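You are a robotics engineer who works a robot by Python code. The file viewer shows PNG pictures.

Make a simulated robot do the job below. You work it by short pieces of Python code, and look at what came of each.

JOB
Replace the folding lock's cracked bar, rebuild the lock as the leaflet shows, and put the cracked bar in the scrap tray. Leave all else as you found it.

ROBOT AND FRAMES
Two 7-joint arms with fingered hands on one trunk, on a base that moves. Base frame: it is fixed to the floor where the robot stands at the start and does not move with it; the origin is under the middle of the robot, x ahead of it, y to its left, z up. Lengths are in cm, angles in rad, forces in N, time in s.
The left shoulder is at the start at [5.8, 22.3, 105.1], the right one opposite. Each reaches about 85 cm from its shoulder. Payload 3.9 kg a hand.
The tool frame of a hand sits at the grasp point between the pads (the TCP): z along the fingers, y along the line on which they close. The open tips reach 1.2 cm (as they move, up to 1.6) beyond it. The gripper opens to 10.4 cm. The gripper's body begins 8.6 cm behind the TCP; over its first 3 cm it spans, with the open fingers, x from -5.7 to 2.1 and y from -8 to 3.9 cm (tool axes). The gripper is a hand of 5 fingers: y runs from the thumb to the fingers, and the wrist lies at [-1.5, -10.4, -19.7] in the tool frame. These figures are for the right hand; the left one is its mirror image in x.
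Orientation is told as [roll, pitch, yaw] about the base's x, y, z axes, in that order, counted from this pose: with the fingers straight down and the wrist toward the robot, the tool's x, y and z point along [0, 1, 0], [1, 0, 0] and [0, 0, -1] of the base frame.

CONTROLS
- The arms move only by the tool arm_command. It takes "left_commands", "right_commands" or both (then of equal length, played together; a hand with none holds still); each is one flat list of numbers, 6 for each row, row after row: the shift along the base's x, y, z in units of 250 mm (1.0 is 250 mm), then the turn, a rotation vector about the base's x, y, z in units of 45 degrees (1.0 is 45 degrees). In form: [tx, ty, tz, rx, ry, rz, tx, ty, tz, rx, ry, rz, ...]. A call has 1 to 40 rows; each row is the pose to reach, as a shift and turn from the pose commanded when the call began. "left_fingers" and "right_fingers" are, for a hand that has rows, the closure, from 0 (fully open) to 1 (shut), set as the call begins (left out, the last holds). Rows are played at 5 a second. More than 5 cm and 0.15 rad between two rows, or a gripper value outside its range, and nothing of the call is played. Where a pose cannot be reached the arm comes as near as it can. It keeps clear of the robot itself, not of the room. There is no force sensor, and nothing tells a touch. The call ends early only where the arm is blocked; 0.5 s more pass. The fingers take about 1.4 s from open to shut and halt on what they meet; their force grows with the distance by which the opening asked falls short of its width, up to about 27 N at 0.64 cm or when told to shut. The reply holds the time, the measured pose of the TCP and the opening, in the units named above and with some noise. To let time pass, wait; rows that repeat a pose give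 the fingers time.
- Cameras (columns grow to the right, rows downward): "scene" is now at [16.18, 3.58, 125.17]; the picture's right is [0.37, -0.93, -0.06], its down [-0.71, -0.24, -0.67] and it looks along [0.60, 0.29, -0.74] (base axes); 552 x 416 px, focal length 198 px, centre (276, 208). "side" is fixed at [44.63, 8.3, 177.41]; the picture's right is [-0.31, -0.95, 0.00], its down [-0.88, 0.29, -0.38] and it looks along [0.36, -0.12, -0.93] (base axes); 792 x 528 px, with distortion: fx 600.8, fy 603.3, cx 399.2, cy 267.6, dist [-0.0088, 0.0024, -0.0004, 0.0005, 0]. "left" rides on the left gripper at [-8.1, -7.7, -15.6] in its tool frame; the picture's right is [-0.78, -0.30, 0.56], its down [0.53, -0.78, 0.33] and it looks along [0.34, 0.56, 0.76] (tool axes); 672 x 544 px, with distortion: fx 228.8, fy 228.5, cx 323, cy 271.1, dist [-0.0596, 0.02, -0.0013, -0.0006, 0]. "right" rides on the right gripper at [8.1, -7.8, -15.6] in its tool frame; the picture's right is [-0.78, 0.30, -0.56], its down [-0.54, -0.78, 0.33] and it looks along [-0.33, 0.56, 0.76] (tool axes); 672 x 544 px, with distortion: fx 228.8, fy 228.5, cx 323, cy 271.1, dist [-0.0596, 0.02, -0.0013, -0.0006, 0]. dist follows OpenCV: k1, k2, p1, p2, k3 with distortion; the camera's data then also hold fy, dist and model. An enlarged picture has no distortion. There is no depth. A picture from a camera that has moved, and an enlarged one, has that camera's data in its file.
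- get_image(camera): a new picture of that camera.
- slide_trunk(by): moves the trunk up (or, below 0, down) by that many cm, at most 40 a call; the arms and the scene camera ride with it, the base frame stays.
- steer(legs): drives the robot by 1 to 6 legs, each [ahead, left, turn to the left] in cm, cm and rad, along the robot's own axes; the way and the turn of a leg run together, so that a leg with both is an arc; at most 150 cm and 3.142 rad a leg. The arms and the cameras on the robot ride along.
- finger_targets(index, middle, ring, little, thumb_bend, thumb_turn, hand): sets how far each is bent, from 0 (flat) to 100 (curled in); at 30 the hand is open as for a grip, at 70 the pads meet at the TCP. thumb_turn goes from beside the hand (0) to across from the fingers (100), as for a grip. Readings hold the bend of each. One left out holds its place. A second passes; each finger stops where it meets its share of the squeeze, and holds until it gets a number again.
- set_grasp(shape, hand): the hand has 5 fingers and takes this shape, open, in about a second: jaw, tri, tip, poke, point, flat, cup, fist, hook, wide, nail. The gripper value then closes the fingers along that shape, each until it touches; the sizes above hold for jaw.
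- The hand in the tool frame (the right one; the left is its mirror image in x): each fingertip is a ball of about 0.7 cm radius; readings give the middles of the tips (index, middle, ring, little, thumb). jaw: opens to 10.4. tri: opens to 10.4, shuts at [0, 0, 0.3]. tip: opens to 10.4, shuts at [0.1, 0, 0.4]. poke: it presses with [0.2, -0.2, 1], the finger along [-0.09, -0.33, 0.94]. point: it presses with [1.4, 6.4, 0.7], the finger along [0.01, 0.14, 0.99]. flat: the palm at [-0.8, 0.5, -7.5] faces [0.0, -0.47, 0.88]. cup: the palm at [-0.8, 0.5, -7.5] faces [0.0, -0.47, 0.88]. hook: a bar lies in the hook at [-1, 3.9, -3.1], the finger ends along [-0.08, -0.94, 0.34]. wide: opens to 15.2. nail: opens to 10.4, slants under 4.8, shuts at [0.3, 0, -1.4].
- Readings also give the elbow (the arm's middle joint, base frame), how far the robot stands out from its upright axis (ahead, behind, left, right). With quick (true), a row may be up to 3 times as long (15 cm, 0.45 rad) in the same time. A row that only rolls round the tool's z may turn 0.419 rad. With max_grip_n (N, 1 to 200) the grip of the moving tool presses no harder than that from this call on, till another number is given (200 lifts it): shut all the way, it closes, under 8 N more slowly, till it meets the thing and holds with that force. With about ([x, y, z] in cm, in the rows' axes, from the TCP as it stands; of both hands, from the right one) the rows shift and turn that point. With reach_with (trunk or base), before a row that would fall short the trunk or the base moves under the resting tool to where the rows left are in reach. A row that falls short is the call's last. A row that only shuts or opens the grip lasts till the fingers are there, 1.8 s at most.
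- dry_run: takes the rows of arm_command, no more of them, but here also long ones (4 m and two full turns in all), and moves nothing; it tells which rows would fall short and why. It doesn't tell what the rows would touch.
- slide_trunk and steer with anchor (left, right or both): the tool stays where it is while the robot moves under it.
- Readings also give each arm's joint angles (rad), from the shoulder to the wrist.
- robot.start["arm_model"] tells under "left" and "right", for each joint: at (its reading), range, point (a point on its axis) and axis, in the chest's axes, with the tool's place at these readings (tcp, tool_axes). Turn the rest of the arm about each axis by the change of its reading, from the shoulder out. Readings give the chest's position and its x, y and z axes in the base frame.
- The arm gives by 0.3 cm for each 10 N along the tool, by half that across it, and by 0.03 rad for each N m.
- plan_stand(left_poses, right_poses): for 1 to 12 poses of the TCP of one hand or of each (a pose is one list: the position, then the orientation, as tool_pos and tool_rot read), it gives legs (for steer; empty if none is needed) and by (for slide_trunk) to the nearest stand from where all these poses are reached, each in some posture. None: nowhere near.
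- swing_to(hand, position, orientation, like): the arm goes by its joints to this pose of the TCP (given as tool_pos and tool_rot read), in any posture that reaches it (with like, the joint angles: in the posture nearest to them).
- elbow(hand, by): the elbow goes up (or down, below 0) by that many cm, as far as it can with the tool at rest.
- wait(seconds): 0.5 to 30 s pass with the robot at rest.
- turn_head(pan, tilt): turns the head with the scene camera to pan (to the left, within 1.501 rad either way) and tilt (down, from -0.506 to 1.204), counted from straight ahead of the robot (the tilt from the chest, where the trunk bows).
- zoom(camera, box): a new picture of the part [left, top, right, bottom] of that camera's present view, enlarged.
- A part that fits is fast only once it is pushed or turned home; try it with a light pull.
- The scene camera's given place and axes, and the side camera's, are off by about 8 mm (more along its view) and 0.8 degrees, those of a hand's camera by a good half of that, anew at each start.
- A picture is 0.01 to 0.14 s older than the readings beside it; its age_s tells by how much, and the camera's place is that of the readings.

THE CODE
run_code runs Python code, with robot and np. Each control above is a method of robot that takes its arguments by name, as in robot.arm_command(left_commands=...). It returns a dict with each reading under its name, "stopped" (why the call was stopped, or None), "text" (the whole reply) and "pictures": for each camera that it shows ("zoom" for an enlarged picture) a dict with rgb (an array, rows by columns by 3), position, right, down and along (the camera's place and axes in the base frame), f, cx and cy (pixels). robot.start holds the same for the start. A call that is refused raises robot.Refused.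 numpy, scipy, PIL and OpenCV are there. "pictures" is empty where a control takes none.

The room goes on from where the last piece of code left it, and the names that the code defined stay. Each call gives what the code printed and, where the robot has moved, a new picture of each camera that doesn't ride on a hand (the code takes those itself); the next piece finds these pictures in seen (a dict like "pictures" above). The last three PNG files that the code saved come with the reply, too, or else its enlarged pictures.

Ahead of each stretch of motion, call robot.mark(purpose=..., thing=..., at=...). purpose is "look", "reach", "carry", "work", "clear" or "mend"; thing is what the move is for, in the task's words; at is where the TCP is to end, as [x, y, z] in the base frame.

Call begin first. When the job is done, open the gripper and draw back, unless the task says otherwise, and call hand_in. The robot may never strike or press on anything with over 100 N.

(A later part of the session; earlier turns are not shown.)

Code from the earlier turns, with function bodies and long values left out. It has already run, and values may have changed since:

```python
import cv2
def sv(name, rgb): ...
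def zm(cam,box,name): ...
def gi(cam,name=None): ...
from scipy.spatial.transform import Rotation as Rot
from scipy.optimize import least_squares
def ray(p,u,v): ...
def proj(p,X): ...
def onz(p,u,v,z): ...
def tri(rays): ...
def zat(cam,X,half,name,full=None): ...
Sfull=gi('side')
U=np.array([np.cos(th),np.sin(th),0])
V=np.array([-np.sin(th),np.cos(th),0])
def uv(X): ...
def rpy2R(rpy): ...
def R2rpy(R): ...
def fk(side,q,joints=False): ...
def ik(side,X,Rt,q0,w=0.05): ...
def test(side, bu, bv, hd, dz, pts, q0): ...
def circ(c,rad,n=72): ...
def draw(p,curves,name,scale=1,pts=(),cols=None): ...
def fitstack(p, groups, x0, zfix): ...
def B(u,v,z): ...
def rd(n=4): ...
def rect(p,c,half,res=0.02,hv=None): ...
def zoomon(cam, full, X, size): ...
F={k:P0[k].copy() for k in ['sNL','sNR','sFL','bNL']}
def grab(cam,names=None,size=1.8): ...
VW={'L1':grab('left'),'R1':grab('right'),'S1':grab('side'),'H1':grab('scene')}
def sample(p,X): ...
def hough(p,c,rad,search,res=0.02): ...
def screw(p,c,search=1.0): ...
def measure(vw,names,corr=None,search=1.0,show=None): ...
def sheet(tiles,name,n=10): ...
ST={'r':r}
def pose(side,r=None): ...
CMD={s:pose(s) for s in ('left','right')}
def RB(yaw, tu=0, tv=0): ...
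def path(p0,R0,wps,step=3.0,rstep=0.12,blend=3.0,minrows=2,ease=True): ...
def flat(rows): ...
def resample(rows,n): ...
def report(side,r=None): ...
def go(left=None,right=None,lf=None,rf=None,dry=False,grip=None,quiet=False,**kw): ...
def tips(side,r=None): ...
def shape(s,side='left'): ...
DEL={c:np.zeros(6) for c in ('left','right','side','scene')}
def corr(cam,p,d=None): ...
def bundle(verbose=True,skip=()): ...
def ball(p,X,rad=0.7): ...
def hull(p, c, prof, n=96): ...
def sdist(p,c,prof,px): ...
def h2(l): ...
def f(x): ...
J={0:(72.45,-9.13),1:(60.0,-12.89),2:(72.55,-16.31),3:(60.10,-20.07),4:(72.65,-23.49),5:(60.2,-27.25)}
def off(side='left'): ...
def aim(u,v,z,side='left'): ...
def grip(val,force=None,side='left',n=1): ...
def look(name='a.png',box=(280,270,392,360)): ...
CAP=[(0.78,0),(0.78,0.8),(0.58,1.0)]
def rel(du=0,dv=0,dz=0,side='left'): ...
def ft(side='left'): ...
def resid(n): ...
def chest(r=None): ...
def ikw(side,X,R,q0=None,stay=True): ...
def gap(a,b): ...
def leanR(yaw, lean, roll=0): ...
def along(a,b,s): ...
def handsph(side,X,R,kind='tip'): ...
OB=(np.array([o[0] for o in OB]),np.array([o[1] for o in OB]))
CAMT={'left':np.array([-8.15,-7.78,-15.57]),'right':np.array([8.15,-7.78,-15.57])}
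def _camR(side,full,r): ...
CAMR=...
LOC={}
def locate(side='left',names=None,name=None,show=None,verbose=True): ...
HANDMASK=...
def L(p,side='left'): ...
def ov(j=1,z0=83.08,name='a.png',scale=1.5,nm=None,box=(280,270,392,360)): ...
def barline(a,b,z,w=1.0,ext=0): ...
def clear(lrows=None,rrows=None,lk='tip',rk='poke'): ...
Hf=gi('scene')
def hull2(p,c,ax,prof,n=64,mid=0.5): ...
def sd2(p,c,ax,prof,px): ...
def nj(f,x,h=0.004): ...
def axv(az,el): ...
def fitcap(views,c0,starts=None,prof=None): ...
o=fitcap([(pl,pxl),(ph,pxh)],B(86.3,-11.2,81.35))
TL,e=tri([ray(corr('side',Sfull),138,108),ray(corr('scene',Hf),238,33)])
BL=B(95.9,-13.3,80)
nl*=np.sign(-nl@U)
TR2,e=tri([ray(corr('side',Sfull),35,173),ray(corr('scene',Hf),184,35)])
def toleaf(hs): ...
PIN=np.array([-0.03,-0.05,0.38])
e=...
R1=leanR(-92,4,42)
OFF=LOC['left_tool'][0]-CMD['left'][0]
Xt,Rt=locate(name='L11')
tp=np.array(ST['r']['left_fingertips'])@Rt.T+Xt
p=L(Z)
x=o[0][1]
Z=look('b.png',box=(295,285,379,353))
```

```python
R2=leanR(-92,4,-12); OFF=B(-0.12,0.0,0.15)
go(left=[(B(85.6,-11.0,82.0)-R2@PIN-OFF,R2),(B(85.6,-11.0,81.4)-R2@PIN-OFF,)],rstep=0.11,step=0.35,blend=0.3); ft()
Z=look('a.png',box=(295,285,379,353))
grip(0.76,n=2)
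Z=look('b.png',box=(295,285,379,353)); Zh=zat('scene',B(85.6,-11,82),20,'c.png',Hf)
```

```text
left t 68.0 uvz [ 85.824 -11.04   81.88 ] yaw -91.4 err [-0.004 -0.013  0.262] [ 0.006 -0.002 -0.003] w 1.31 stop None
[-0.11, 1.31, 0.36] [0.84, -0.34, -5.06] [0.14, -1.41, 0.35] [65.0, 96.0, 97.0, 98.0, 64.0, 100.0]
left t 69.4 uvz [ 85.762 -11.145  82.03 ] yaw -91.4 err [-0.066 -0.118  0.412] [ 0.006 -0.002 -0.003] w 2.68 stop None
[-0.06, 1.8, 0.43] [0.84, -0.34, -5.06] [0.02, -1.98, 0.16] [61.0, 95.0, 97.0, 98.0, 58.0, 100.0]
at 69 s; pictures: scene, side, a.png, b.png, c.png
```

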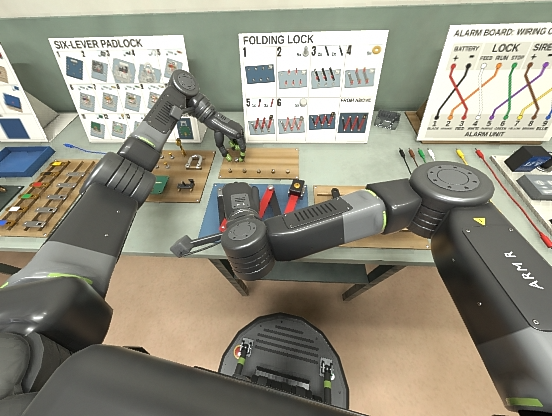

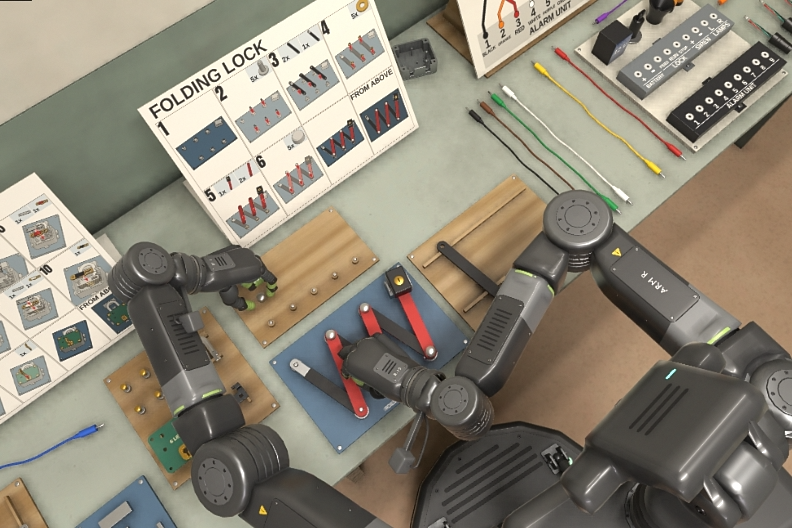

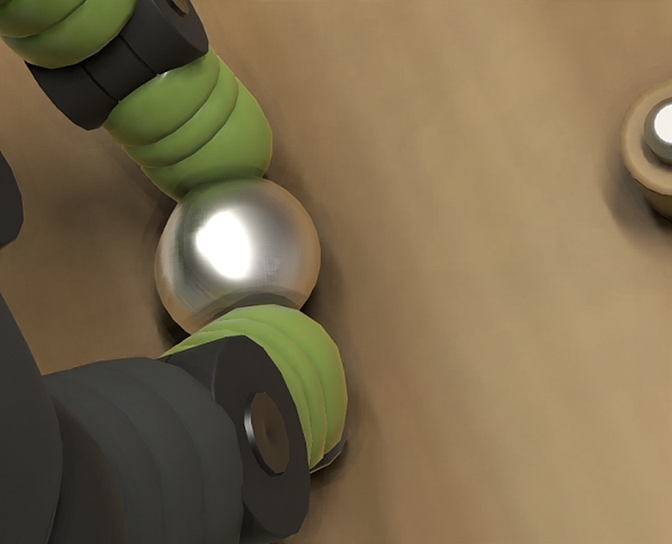

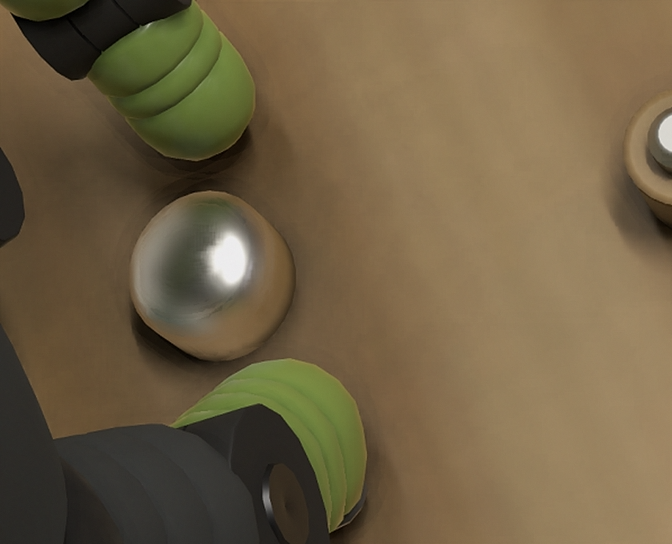

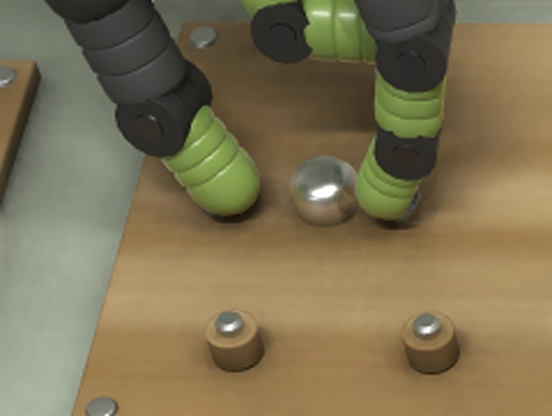

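```python
Xt,Rt=locate(name='L12'); tp=np.array(ST['r']['left_fingertips'])@Rt.T+Xt; print(uv(tp[0]),uv(tp[4]))
pl=L(Z); ph=corr('scene',Zh)
pxl=[(131,272),(140,236),(170,205),(208,191),(245,200),(278,230),(296,278),(288,318),(258,349),(222,360),(185,351),(148,326)]
pxh=[(290,190),(299,166),(324,156),(348,166),(345,217),(325,226),(301,216)]
oo=fitcap([(pl,pxl),(ph,pxh)],B(85.9,-11.1,81.1),starts=[(0,1.3),(3,1.3)])
for e,x in oo[:2]: print(round(e,3),uv(x[:3]),uv(axv(*x[3:])))
# hand-eye: located camera pose against the tool readings, over all left views
rowsA=[];rowsb=[]
for n,vw in VW.items():
    if vw['cam']=='left' and 'r' in vw and vw.get('obs'):
        p0,R0_=pose('left',vw['r']); print(n,len(vw['obs']),R0_.T@(vw['full']['position']-p0), 'roll',np.round(np.degrees(np.arcsin(R0_[2,0])),0))
```

```text
locate ['bNL', 'sFL', 'bFL', 'bNR', 'bFR', 'sFR'] rms 0.6 tool [ 85.64  -11.065  81.84 ] minus reading [-0.123  0.08  -0.19 ] [-0.002 -0.     0.001] cam shift [-0.172  0.108 -0.052]
[ 85.45  -12.884  81.549] [85.672 -9.1   81.55 ]
0.033 [ 86.069 -11.204  81.012] [0.083 0.173 0.981]
0.034 [ 86.074 -11.219  81.033] [ 0.189 -0.071  0.979]
L2 4 [ -8.11   -7.763 -15.486] roll -0.0
L3 5 [ -8.21   -7.874 -15.624] roll 0.0
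L4 5 [ -8.296  -7.78  -15.524] roll 0.0
L5 2 [ -8.235  -7.744 -15.49 ] roll 22.0
L6 2 [ -8.174  -7.816 -15.488] roll 22.0
L7 5 [ -8.256  -7.811 -15.461] roll 8.0
L8 5 [ -8.109  -7.733 -15.463] roll 8.0
L9 3 [ -8.362  -7.758 -15.613] roll 8.0
L10 2 [ -8.304  -7.782 -15.598] roll 8.0
L11 2 [ -8.171  -7.867 -15.359] roll 42.0
L12 6 [ -8.062  -7.796 -15.431] roll -12.0
at 69 s; pictures: 326_zoom.png, 327_zoom.png, 328_zoom.png
```

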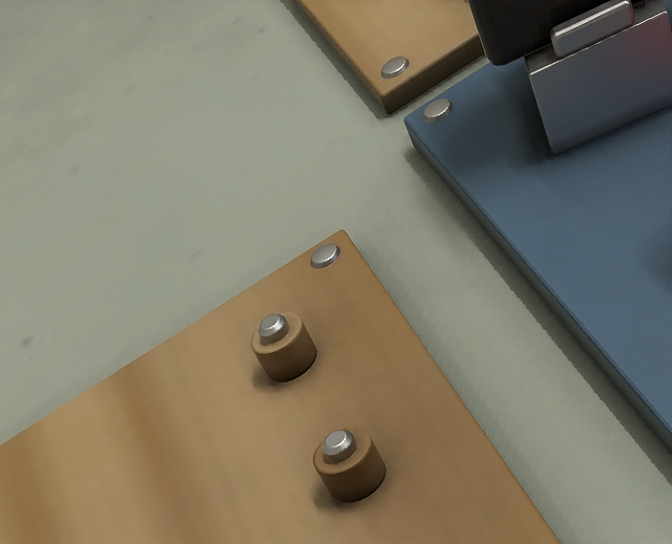

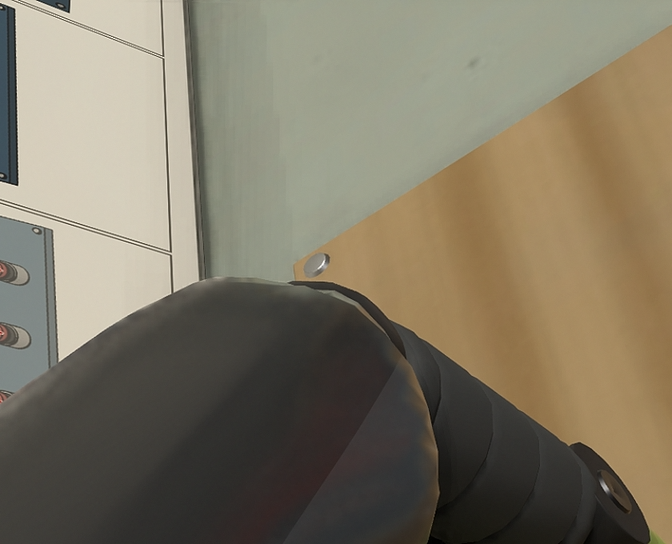

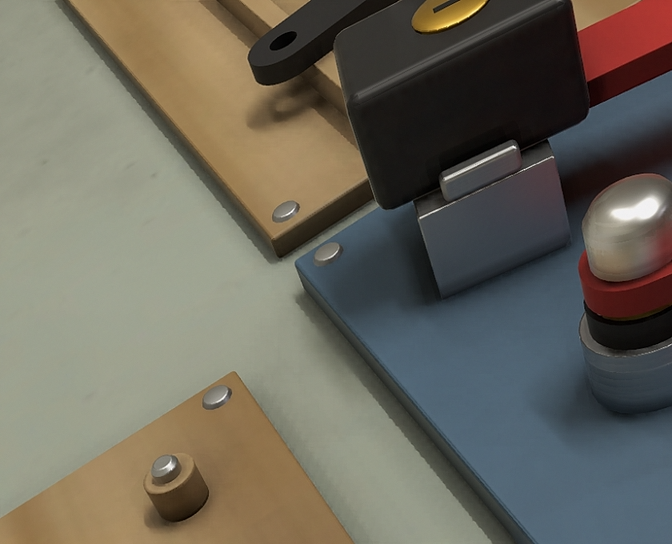

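```python
PARK={1:(86.07,-11.2)}
RLf=leanR(-105,7,0); PIN=np.array([-0.03,-0.05,0.38]); OFF=B(-0.08,0.02,0.13)
T2=B(*J[2],83.32)-RLf@PIN-OFF
robot.mark(purpose="reach", thing="cap", at=[float(x) for x in T2])
l=path(*CMD['left'],[(rel(-0.3,0,4.5),),(T2+[0,0,3.2],RLf),(T2,)],step=2.6,blend=2.2)
rr2=resample(path(*CMD['right'],[(rel(0.1,0.1,-0.95,'right'),)]),len(l))
print(clear(l,rr2))
go(left=l,right=rr2,lf=0.73); print('right tip',uv(tips('right')[0]))
Z=ov(2,nm='L13')
```

```text
[16.7, 16.5, 15.1, 12.5, 9.9, 7.3, 4.7, 2.3, 1.6, 1.6]
left t 72.5 uvz [ 72.567 -16.277  83.68 ] yaw -105.0 err [-0.091  0.064  0.107] [-0.001 -0.002  0.   ] w 2.98 stop None
right t 72.5 uvz [ 65.607 -14.569  83.94 ] yaw 12.1 err [-0.094  0.042  0.847] [ 0.008 -0.003 -0.001] w 0.0 stop None
right tip [ 65.788 -14.249  83.701]
locate ['sFL', 'sNL', 'bNL', 'sNR'] rms 0.3 tool [ 72.357 -16.304  83.661] minus reading [-0.209 -0.028 -0.019] [ 0.002 -0.001 -0.001] cam shift [-0.064  0.03  -0.06 ]
index [ 71.64  -18.4    83.547] thumb [ 72.987 -14.197  83.101] mid [ 72.313 -16.299  83.324]
at 73 s; pictures: scene, side, a.png
```

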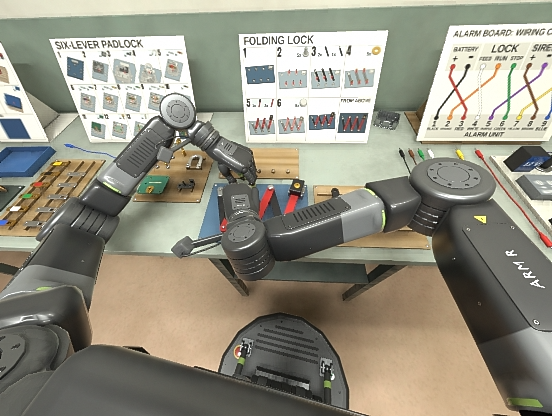

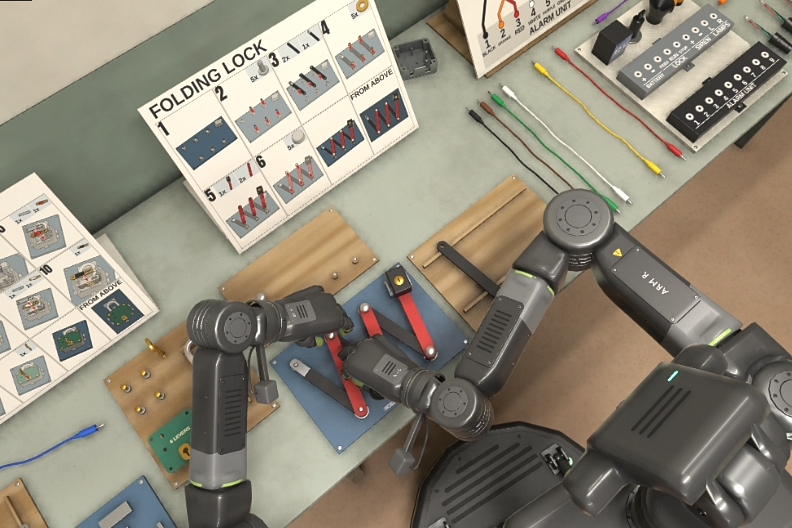

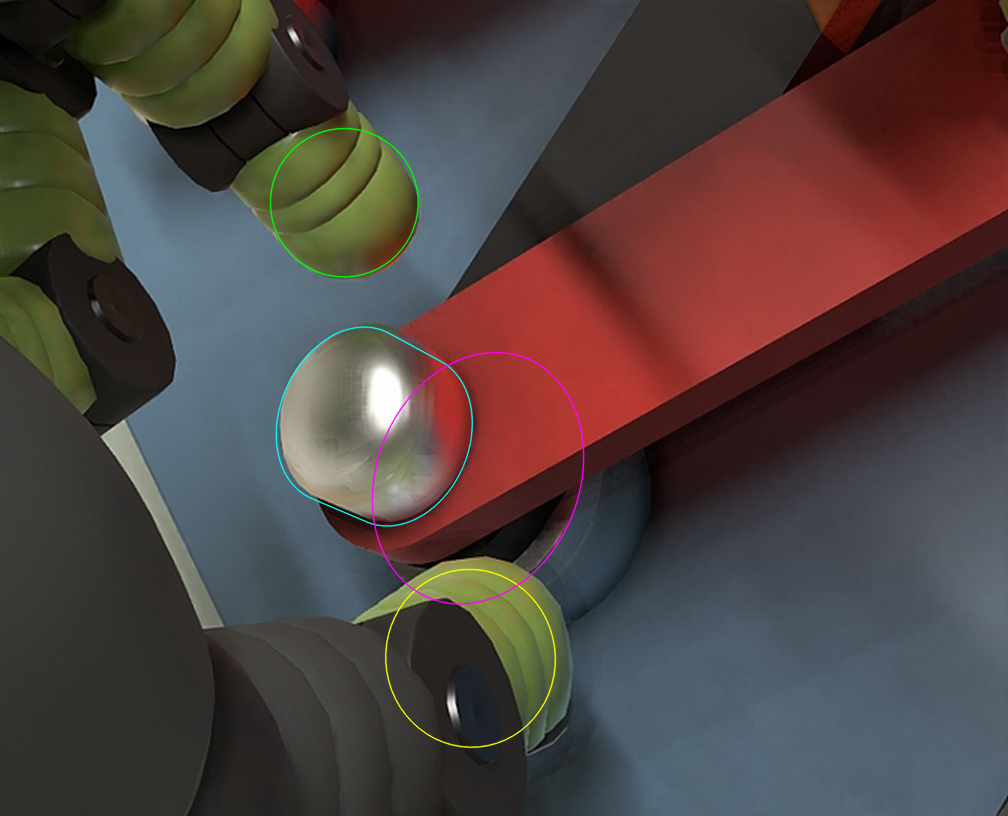

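```python
robot.mark(purpose="work", thing="cap", at=[float(x) for x in B(*J[2],85.4)])
go(left=[(rel(0.28,-0.07,0),)],minrows=2)
grip(1.0,24,n=2)
Z=ov(2)
```

```text
left t 73.4 uvz [ 72.741 -16.547  83.93 ] yaw -105.0 err [-0.197 -0.136  0.357] [-0.001 -0.002  0.   ] w 2.98 stop None
left t 75.9 uvz [ 72.776 -16.625  83.89 ] yaw -105.2 err [-0.162 -0.214  0.317] [-0.005 -0.002 -0.004] w 0.82 stop None
[-0.07, 1.08, 0.58] [0.83, -0.18, -5.09] [0.08, -1.68, 0.27] [64.0, 95.0, 99.0, 100.0, 63.0, 100.0]
locate ['sFL', 'sNL', 'bNL', 'sNR'] rms 3.3 tool [ 72.866 -16.477  83.756] minus reading [ 0.09   0.148 -0.134] [-0.002  0.004  0.01 ] cam shift [ 0.191  0.101 -0.094]
index [ 72.508 -17.567  83.32 ] thumb [ 73.355 -14.918  83.272] mid [ 72.931 -16.243  83.296]
at 76 s; pictures: scene, side, a.png
```

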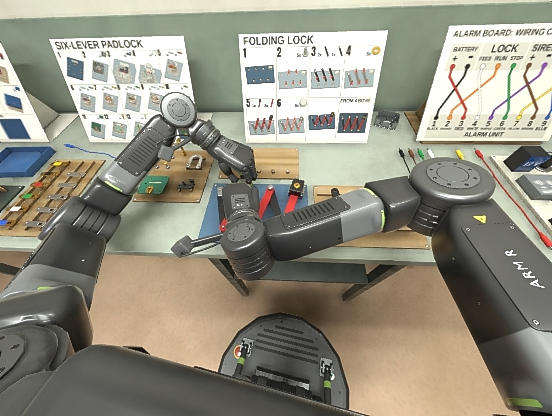

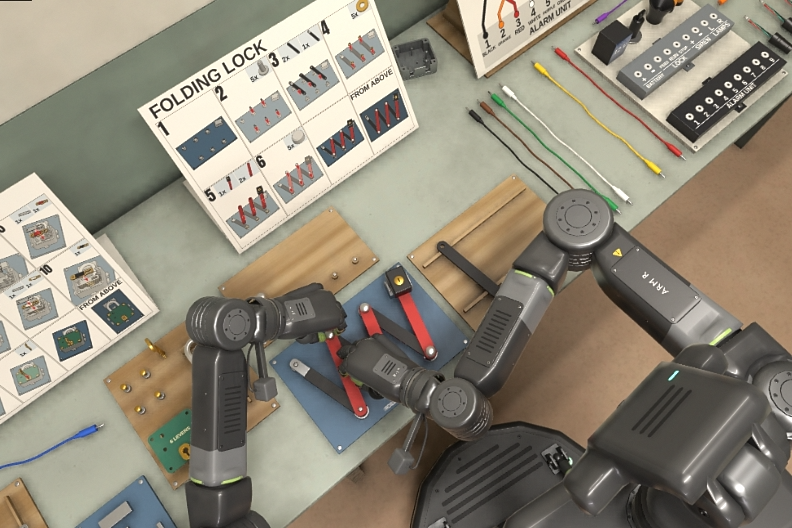

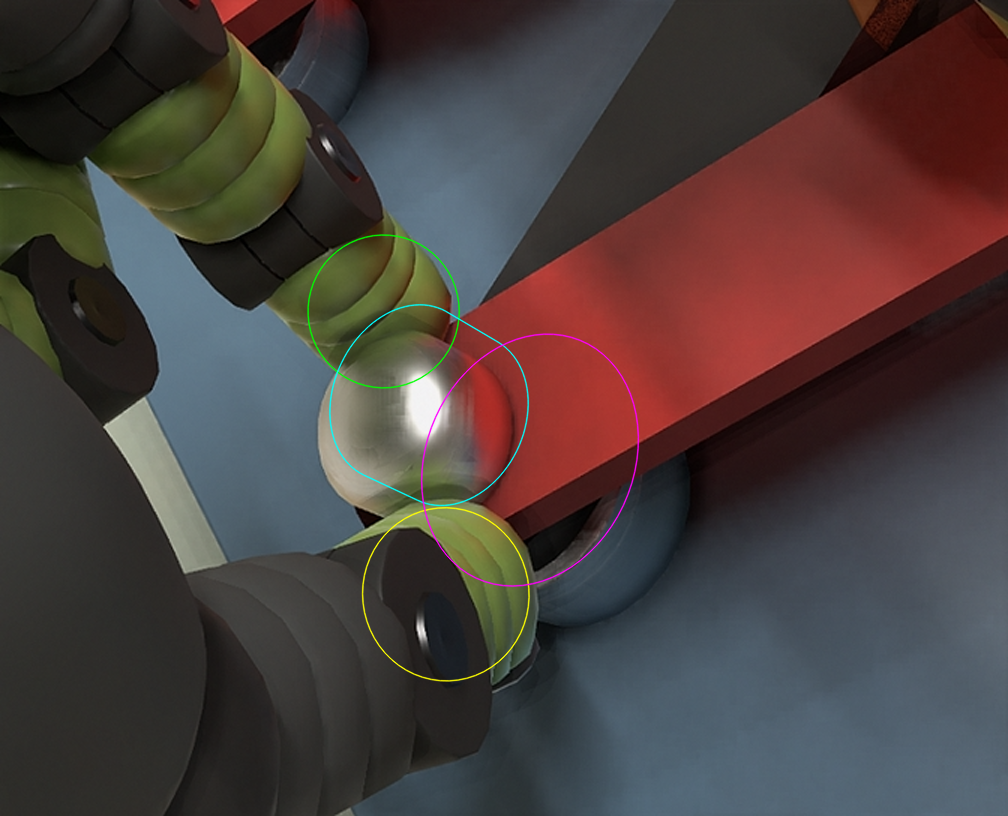

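```python
Z=ov(2)
```

```text
locate ['sFL', 'sNL', 'bNL', 'sNR'] rms 3.3 tool [ 72.863 -16.475  83.761] minus reading [ 0.087  0.15  -0.129] [-0.003  0.004  0.01 ] cam shift [ 0.191  0.107 -0.091]
index [ 72.505 -17.566  83.326] thumb [ 73.353 -14.917  83.277] mid [ 72.929 -16.241  83.301]
at 76 s; pictures: a.png
```

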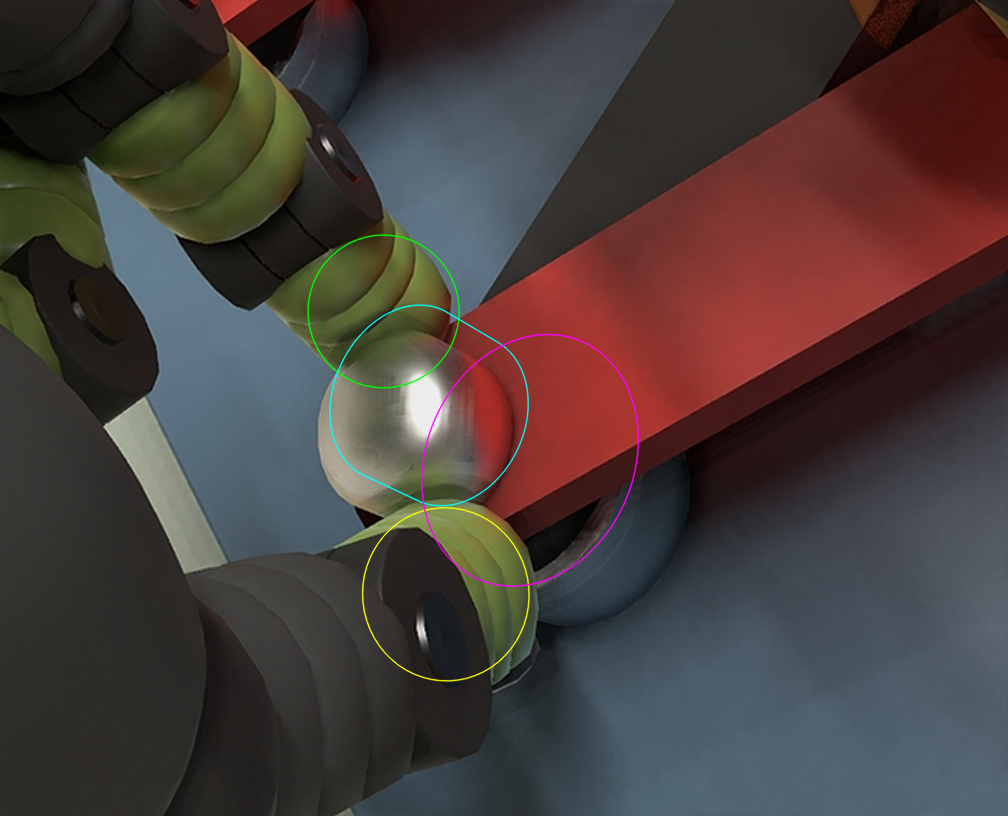

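```python
def locate(side='left',names=None,name=None,show=None,verbose=True,nmax=7):
    full=gi(side); pc=corr(side,full); vw={'cam':side,'full':full,'z':{},'r':ST['r']}
    cand=[]
    for k in (names or F):
        d=F[k]-pc['position']; dist=np.linalg.norm(d)
        if d@pc['along']/dist<0.55 or -d[2]/dist<0.33: continue
        u_,v_=proj(pc,F[k])[0]
        if not(8<u_<664 and 8<v_<536): continue
        if side=='left' and cv2.pointPolygonTest(HANDMASK,(float(u_),float(v_)),False)>0: continue
        cand.append((dist,k))
    for dist,k in sorted(cand)[:nmax]:
        z=zoomon(side,full,F[k],1.5)
        if z is not None: vw['z'][k]=z
    T=measure(vw,list(vw['z']),corr=corr,search=0.45)
    if show and T: sheet(T,show,7)
    def solve(keys):
        def f(x):
            p=corr(side,full,DEL[side]+x); M=np.array([p['right'],p['down'],p['along']]); out=[]
            for k in keys:
                a,b=vw['obs'][k]; c=M@(F[k]-p['position']); d=np.array([a,b,1.]); d/=np.linalg.norm(d); out+=list(np.cross(c,d)/(0.012+0.0004*np.linalg.norm(c)))
            return np.r_[out,x[:3]/0.12,x[3:]/0.002]
        return least_squares(f,np.zeros(6),x_scale=[0.1]*3+[0.002]*3)
    keys=list(vw['obs']); s=solve(keys)
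    while len(keys)>1 and 2*s.cost>12+2*len(keys):
        alt=[(solve([q for q in keys if q!=k]),k) for k in keys]; s2,k=min(alt,key=lambda t:t[0].cost)
        if 2*(s.cost-s2.cost)<8: break
        s=s2; keys.remove(k); vw['obs'].pop(k); print('dropped',k)
    d=DEL[side]+s.x; LOC[side]=d
    p=corr(side,full,d); M=np.array([p['right'],p['down'],p['along']]).T
    Mg=M@Rot.from_rotvec(DEL[side][3:]).as_matrix().T; pg=p['position']-Mg@DEL[side][:3]
    Rt=Mg@CAMR[side].T; Xt=pg-Rt@CAMT[side]
    p0,R0_=pose(side)
    if verbose: print('locate',keys,'chi2 %.1f'%(2*s.cost),'tool',uv(Xt),'minus reading',uv(Xt-p0),'minus cmd',uv(Xt-CMD[side][0]))
    if name: VW[name]=vw
    LOC[side+'_tool']=(Xt,Rt); LOC[side+'_full']=p
    return Xt,Rt
locate(show='b.png'); Z=ov(2)
```

```text
dropped sNR
locate ['sFL', 'sNL', 'bNL'] chi2 2.4 tool [ 72.659 -16.454  83.839] minus reading [-0.117  0.171 -0.051] minus cmd [-0.279 -0.043  0.266]
dropped sNR
locate ['sFL', 'sNL', 'bNL'] chi2 2.3 tool [ 72.657 -16.454  83.84 ] minus reading [-0.119  0.171 -0.05 ] minus cmd [-0.281 -0.043  0.267]
index [ 72.291 -17.54   83.399] thumb [ 73.164 -14.899  83.364] mid [ 72.728 -16.219  83.381]
at 76 s; pictures: b.png, a.png
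```

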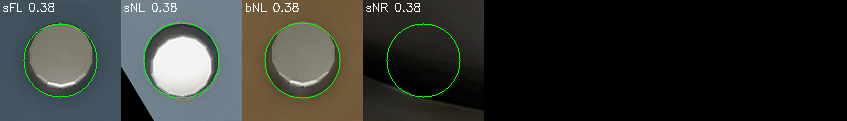

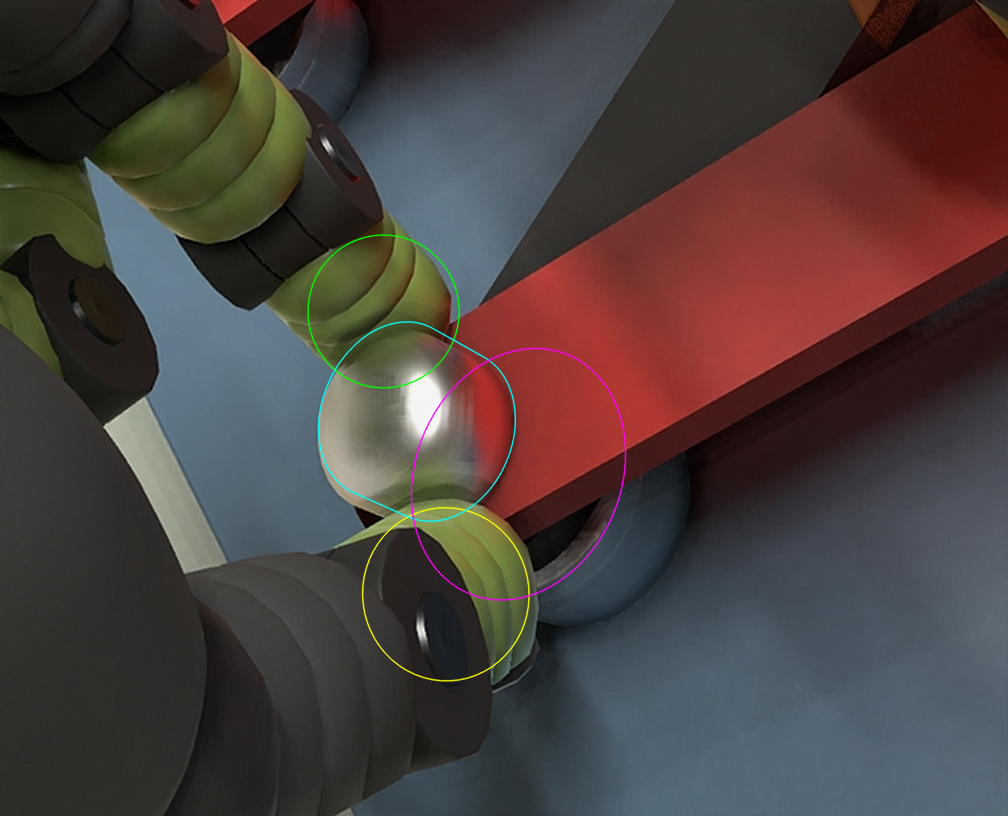

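```python
go(left=[(rel(0,0,0.45),)],right=[(rel(0,0,-0.15,'right'),)],minrows=2); ft()
Z=ov(2)
```

```text
left t 76.8 uvz [ 72.711 -16.6    84.41 ] yaw -105.2 err [-0.228 -0.189  0.387] [-0.006 -0.004 -0.004] w 0.83 stop None
right t 76.8 uvz [ 65.55  -14.772  83.9  ] yaw 11.9 err [-0.151 -0.161  0.957] [ 0.01  -0.009 -0.005] w 0.0 stop None
[-0.07, 1.08, 0.58] [0.95, -0.15, -5.02] [0.03, -1.75, 0.27] [65.0, 95.0, 98.0, 99.0, 63.0, 100.0]
locate ['sFL', 'sNL', 'bNL', 'rNL'] chi2 10.0 tool [ 72.643 -16.483  84.344] minus reading [-0.068  0.117 -0.066] minus cmd [-0.295 -0.072  0.321]
index [ 72.275 -17.569  83.905] thumb [ 73.122 -14.85   83.855] mid [ 72.698 -16.209  83.88 ]
at 77 s; pictures: scene, side, a.png
```

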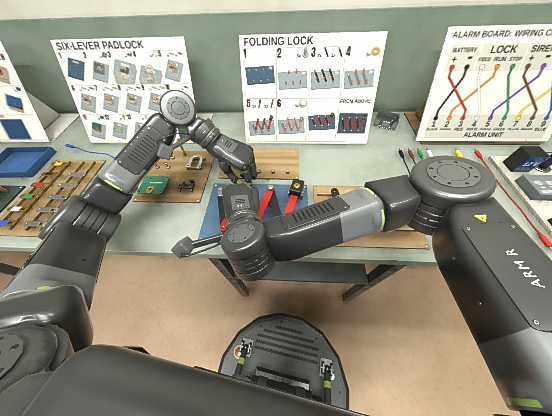

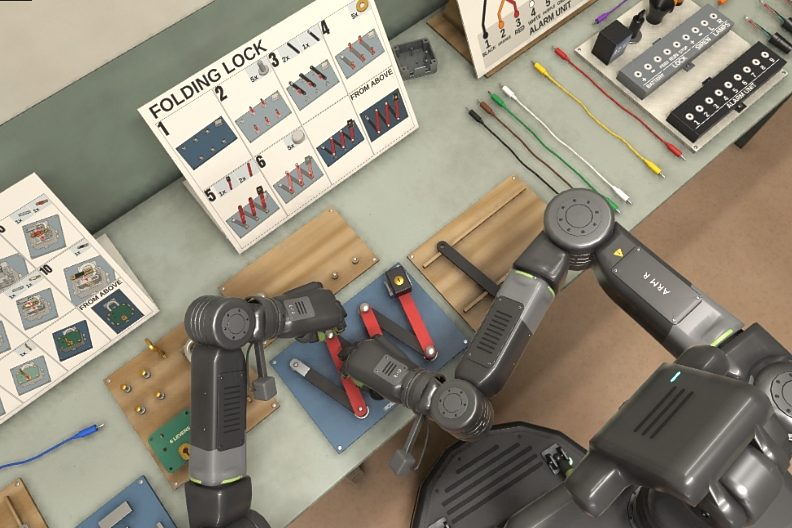

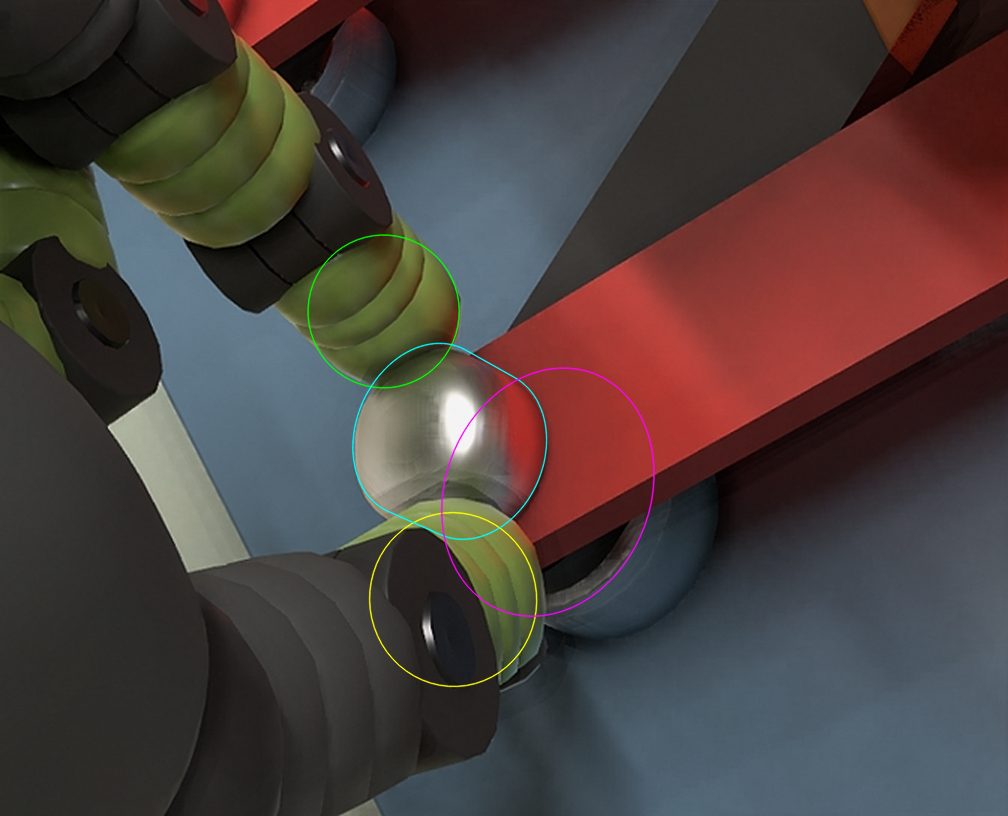

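```python
robot.mark(purpose="mend", thing="cap", at=[float(x) for x in B(*J[2],84.0)])
go(left=[(rel(-0.12,0.03,-0.3),)],minrows=2); ft()
grip(1.0,200,n=2)
Z=ov(2)
```

```text
left t 77.7 uvz [ 72.773 -16.409  84.29 ] yaw -105.1 err [-0.045 -0.028  0.567] [-0.002 -0.004 -0.   ] w 0.0 stop None
[-0.11, 0.88, 0.46] [0.79, -0.49, -5.14] [0.11, -1.11, 0.35] [64.0, 95.0, 97.0, 98.0, 69.0, 100.0]
left t 78.7 uvz [ 72.769 -16.419  84.   ] yaw -105.1 err [-0.049 -0.038  0.277] [ 0.001 -0.004 -0.   ] w 0.0 stop None
[-0.53, -1.07, -0.23] [0.92, -0.02, -5.36] [1.29, 0.3, -0.3] [75.0, 98.0, 100.0, 100.0, 74.0, 100.0]
locate ['sFL', 'sNL', 'bNL'] chi2 3.2 tool [ 72.695 -16.313  83.89 ] minus reading [-0.074  0.106 -0.11 ] minus cmd [-0.123  0.068  0.167]
index [ 72.467 -15.122  83.986] thumb [ 73.873 -16.899  84.228] mid [ 73.17  -16.011  84.107]
at 79 s; pictures: scene, side, a.png
```

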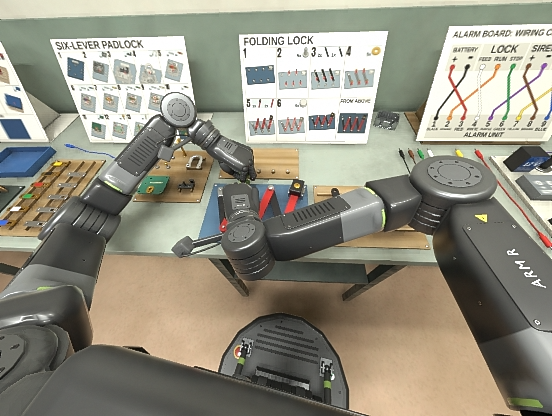

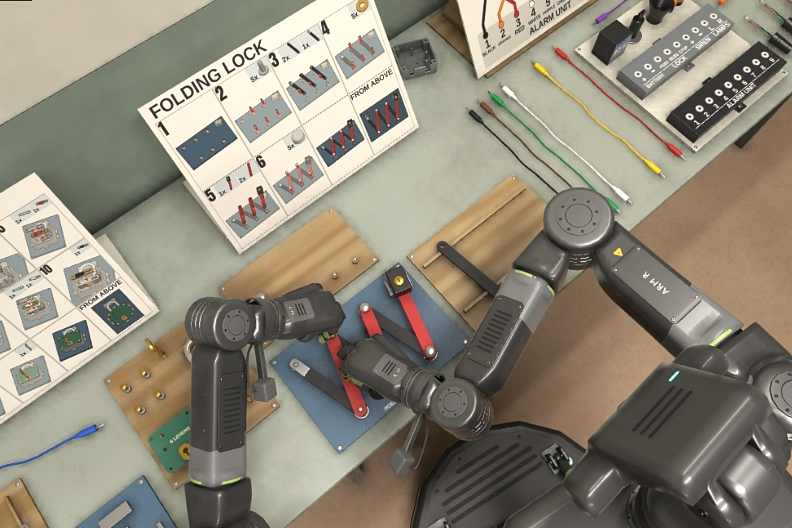

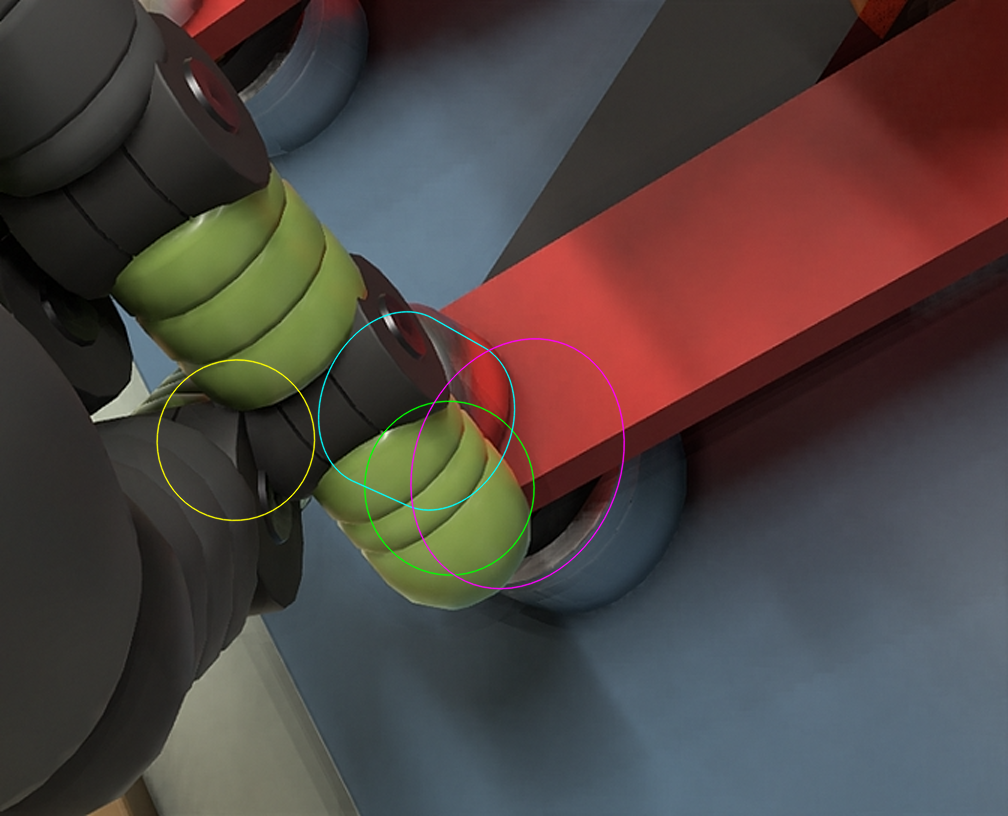

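```python
RN=leanR(-105,0,0)
go(left=[(B(73.0,-16.3,86.0),RN)],lf=0.7,step=0.6,ease=False); ft()
shape('nail'); print(ST['r']['text'])
grip(0.77,n=1)
Xt,Rt=locate()
Z=look('a.png',box=(265,250,395,355)); Zs=zat('side',Xt,45,'b.png',Sfull); Zh=zat('scene',Xt,30,'c.png',Hf)
```

```text
left t 80.1 uvz [ 72.948 -16.316  86.18 ] yaw -105.1 err [-0.052 -0.016  0.18 ] [-0.001 -0.003 -0.002] w 2.23 stop None
[-0.16, 1.46, 0.26] [0.97, -0.13, -4.33] [-0.04, -2.34, 0.28] [65.0, 91.0, 95.0, 96.0, 59.0, 100.0]
[[-0.07, 5.47, 0.28], [0.91, -0.39, -4.73], [2.42, -0.67, -5.51], [3.71, -0.91, -6.23], [-0.04, -5.87, 0.2]] [32.0, 93.0, 95.0, 96.0, 33.0, 98.0] 9.59
t: 81.1
left_tool_pos: [73.93, 10.89, 86.19]
left_tool_rot: [0.003, -0.003, -1.468]
left_grip_width: 9.59
left_shape: nail
left_bend: [32.0, 93.0, 95.0, 96.0, 33.0, 98.0]
left_fingertips: [[-0.07, 5.47, 0.28], [0.91, -0.39, -4.73], [2.42, -0.67, -5.51], [3.71, -0.91, -6.23], [-0.04, -5.87, 0.2]]
left_joint angles: [1.189, 0.764, -0.726, 1.663, 1.737, -1.642, -0.902]
left_elbow: [48.08, 31.19, 94.04]
right_tool_pos: [66.3, 9.86, 83.75]
right_tool_rot: [0.158, -0.443, 0.578]
right_grip_width: 0.0
right_shape: poke
right_bend: [71.0, 93.0, 95.0, 96.0, 100.0, 100.0]
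right_fingertips: [[0.18, 0.01, 0.29], [-0.94, -0.32, -4.78], [-2.51, -0.69, -5.49], [-3.76, -0.95, -6.19], [0.65, -0.4, -4.15]]
right_joint angles: [1.613, -0.058, -1.765, 1.986, -2.862, 1.517, -1.304]
right_elbow: [72.43, -27.47, 100.31]
trunk travel left (down, up): [-17.5, 21.6]
robot x, y, heading: [31.27, -18.09, 0.226]
stands out: [56.1, 42.4, 52.2, 28.0]
chest position: [32.88, -17.57, 105.8]
chest axes: [[0.9619, 0.2178, -0.1653], [-0.221, 0.9753, -0.001], [0.161, 0.0375, 0.9862]]
head pan, tilt: [0.199, 0.798]
left t 83.5 uvz [ 72.935 -16.322  86.19 ] yaw -105.1 err [-0.065 -0.022  0.19 ] [-0.003 -0.003 -0.002] w 2.33 stop None
[-0.27, 1.74, -1.29] [0.82, -0.41, -4.79] [-0.23, -1.91, -1.46] [72.0, 93.0, 95.0, 96.0, 50.0, 100.0]
locate ['sFL', 'sNL', 'bNL'] chi2 1.4 tool [ 72.823 -16.211  86.183] minus reading [-0.112  0.111 -0.007] minus cmd [-0.177  0.089  0.183]
at 83 s; pictures: scene, side, a.png, b.png, c.png
```

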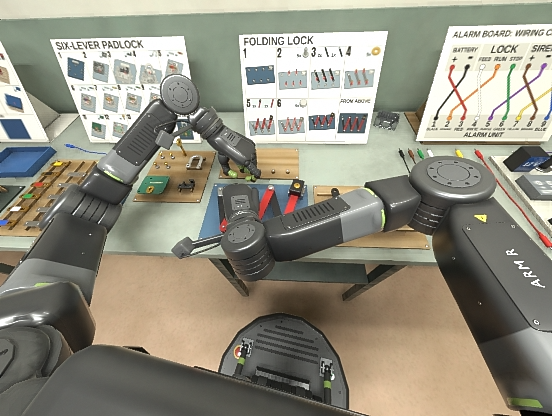

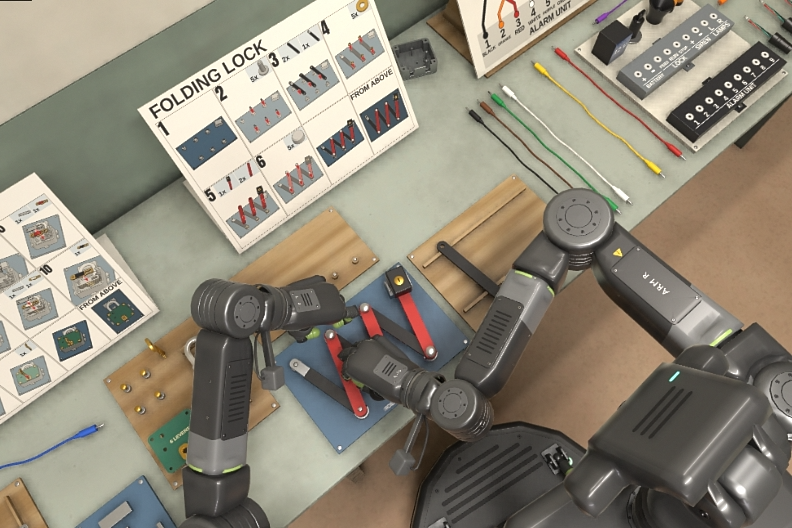

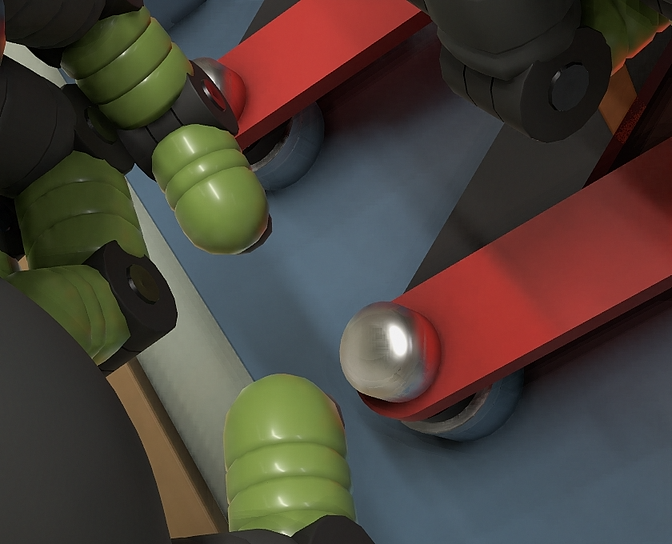

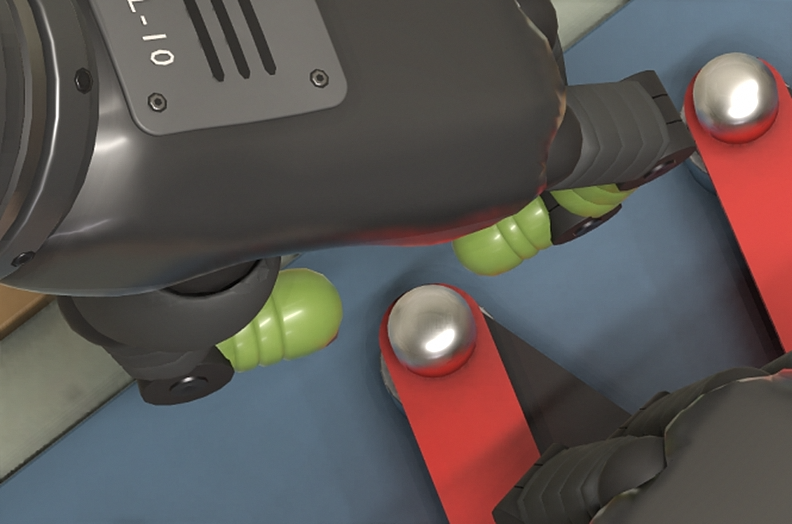

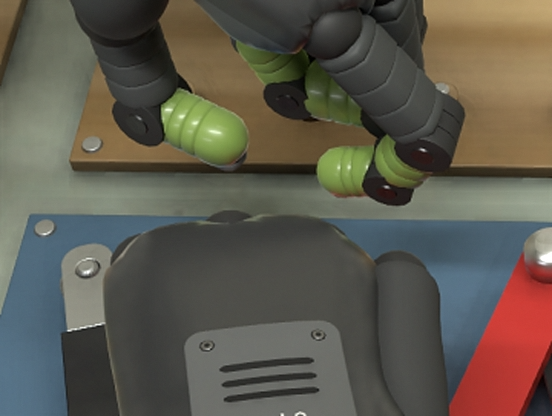

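```python
def totool(X): Xt,Rt=LOC['left_tool']; return Rt.T@(X-Xt)
pl,ps_,ph=L(Z),corr('side',Zs),corr('scene',Zh)
for nm,o3 in {'index DIP side':[(pl,212,92),(ps_,590,228),(ph,390,190)],'index ball':[(pl,222,208),(ps_,487,243),(ph,343,171)],'thumb ball':[(pl,285,432),(ps_,298,312),(ph,218,141)],'thumb IP side':[(ps_,187,383),(ph,133,122)],'index PIP':[(ps_,657,168),(ph,424,155)],'thumb nail':[(pl,340,412),(ph,241,164),(ps_,331,343)]}.items():
    X,e=tri([ray(*o) for o in o3]); print(nm,totool(X),np.round(e,2))
Za=look('a.png',box=(285,275,345,345)); Zb=zat('scene',Xt+[0,0,1.2],17,'b.png',Hf); Zc=zat('right',Xt+[0,0,1.2],45,'c.png')
sv('b.png',cv2.resize(Zb['rgb'],None,fx=1.6,fy=1.6,interpolation=cv2.INTER_CUBIC))
```

```text
index DIP side [-0.852  3.461 -1.692] [0.01 0.09 0.1 ]
index ball [-0.259  1.727 -1.353] [0.04 0.12 0.09]
thumb ball [-0.28  -1.943 -1.576] [0.03 0.06 0.09]
thumb IP side [-0.874 -4.191 -2.206] [0.05 0.05]
index PIP [-0.99   4.832 -3.737] [0.03 0.03]
thumb nail [-0.523 -1.568 -0.592] [0.11 0.26 0.16]
at 83 s; pictures: a.png, c.png, b.png
```

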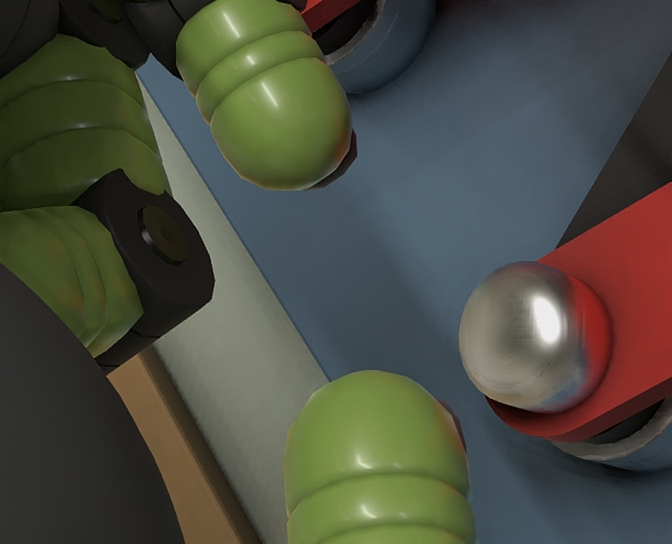

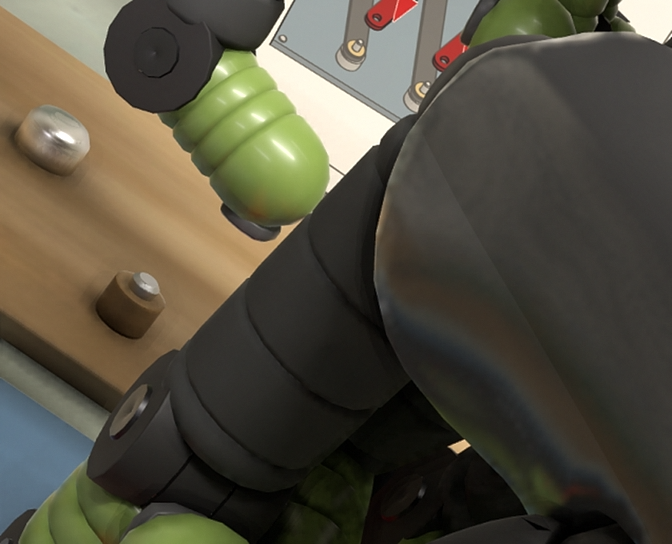

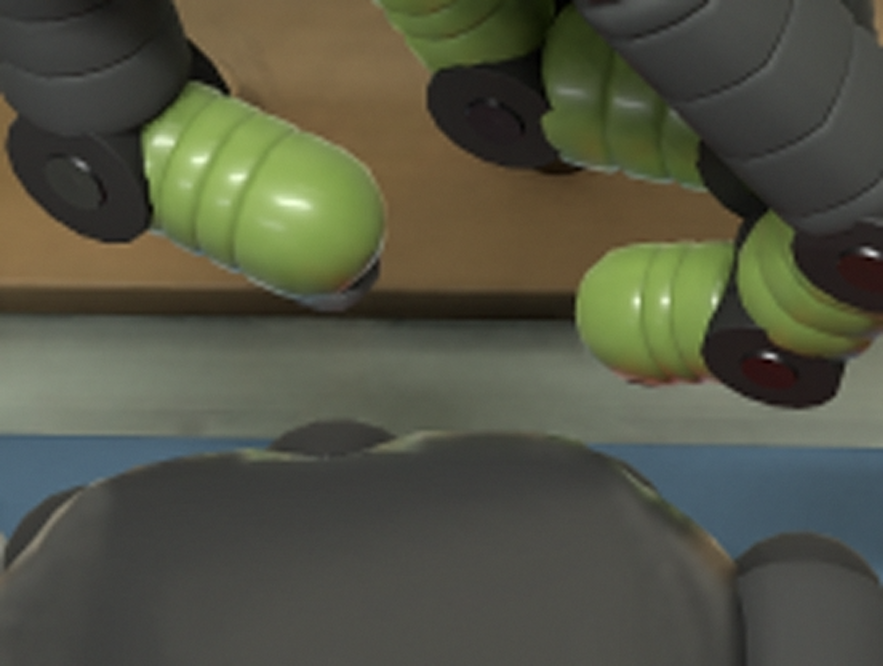

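```python
NAIL={'index':np.array([-0.27,1.74,-1.32]),'thumb':np.array([-0.25,-1.92,-1.5])}
robot.mark(purpose="reach", thing="cap", at=[float(x) for x in B(*J[2],84.0)])
shape('tip')
OFF=B(-0.18,0.05,0.2)
T2=B(*J[2],83.92)-OFF+RLf@np.array([0.0,0.05,0])
go(left=np.vstack([path(*CMD['left'],[(T2+[0,0,1.6],RLf)],minrows=4,ease=False),path(*CMD['left'],[(T2+[0,0,1.6],RLf),(T2,)],step=0.5,ease=False)[-3:]]),lf=0.77); ft()
Z=ov(2)
```

```text
[[0.06, 5.83, 0.29], [0.92, -0.36, -4.7], [2.39, -0.81, -5.57], [3.58, -0.78, -6.18], [-0.11, -5.66, 0.14]] [31.0, 93.0, 95.0, 96.0, 35.0, 98.0] 9.05
left t 86.3 uvz [ 72.564 -16.479  84.18 ] yaw -105.1 err [-0.153 -0.071  0.454] [ 0.002 -0.003 -0.001] w 2.82 stop None
[-0.08, 1.89, 0.3] [0.85, -0.5, -5.11] [0.0, -1.5, 0.13] [61.0, 96.0, 96.0, 97.0, 62.0, 100.0]
dropped rNL
locate ['sFL', 'sNL', 'bNL'] chi2 2.6 tool [ 72.507 -16.351  84.003] minus reading [-0.057  0.128 -0.177] minus cmd [-0.21   0.057  0.277]
index [ 71.932 -18.177  83.931] thumb [ 72.891 -14.929  83.694] mid [ 72.412 -16.553  83.812]
at 86 s; pictures: scene, side, a.png
```

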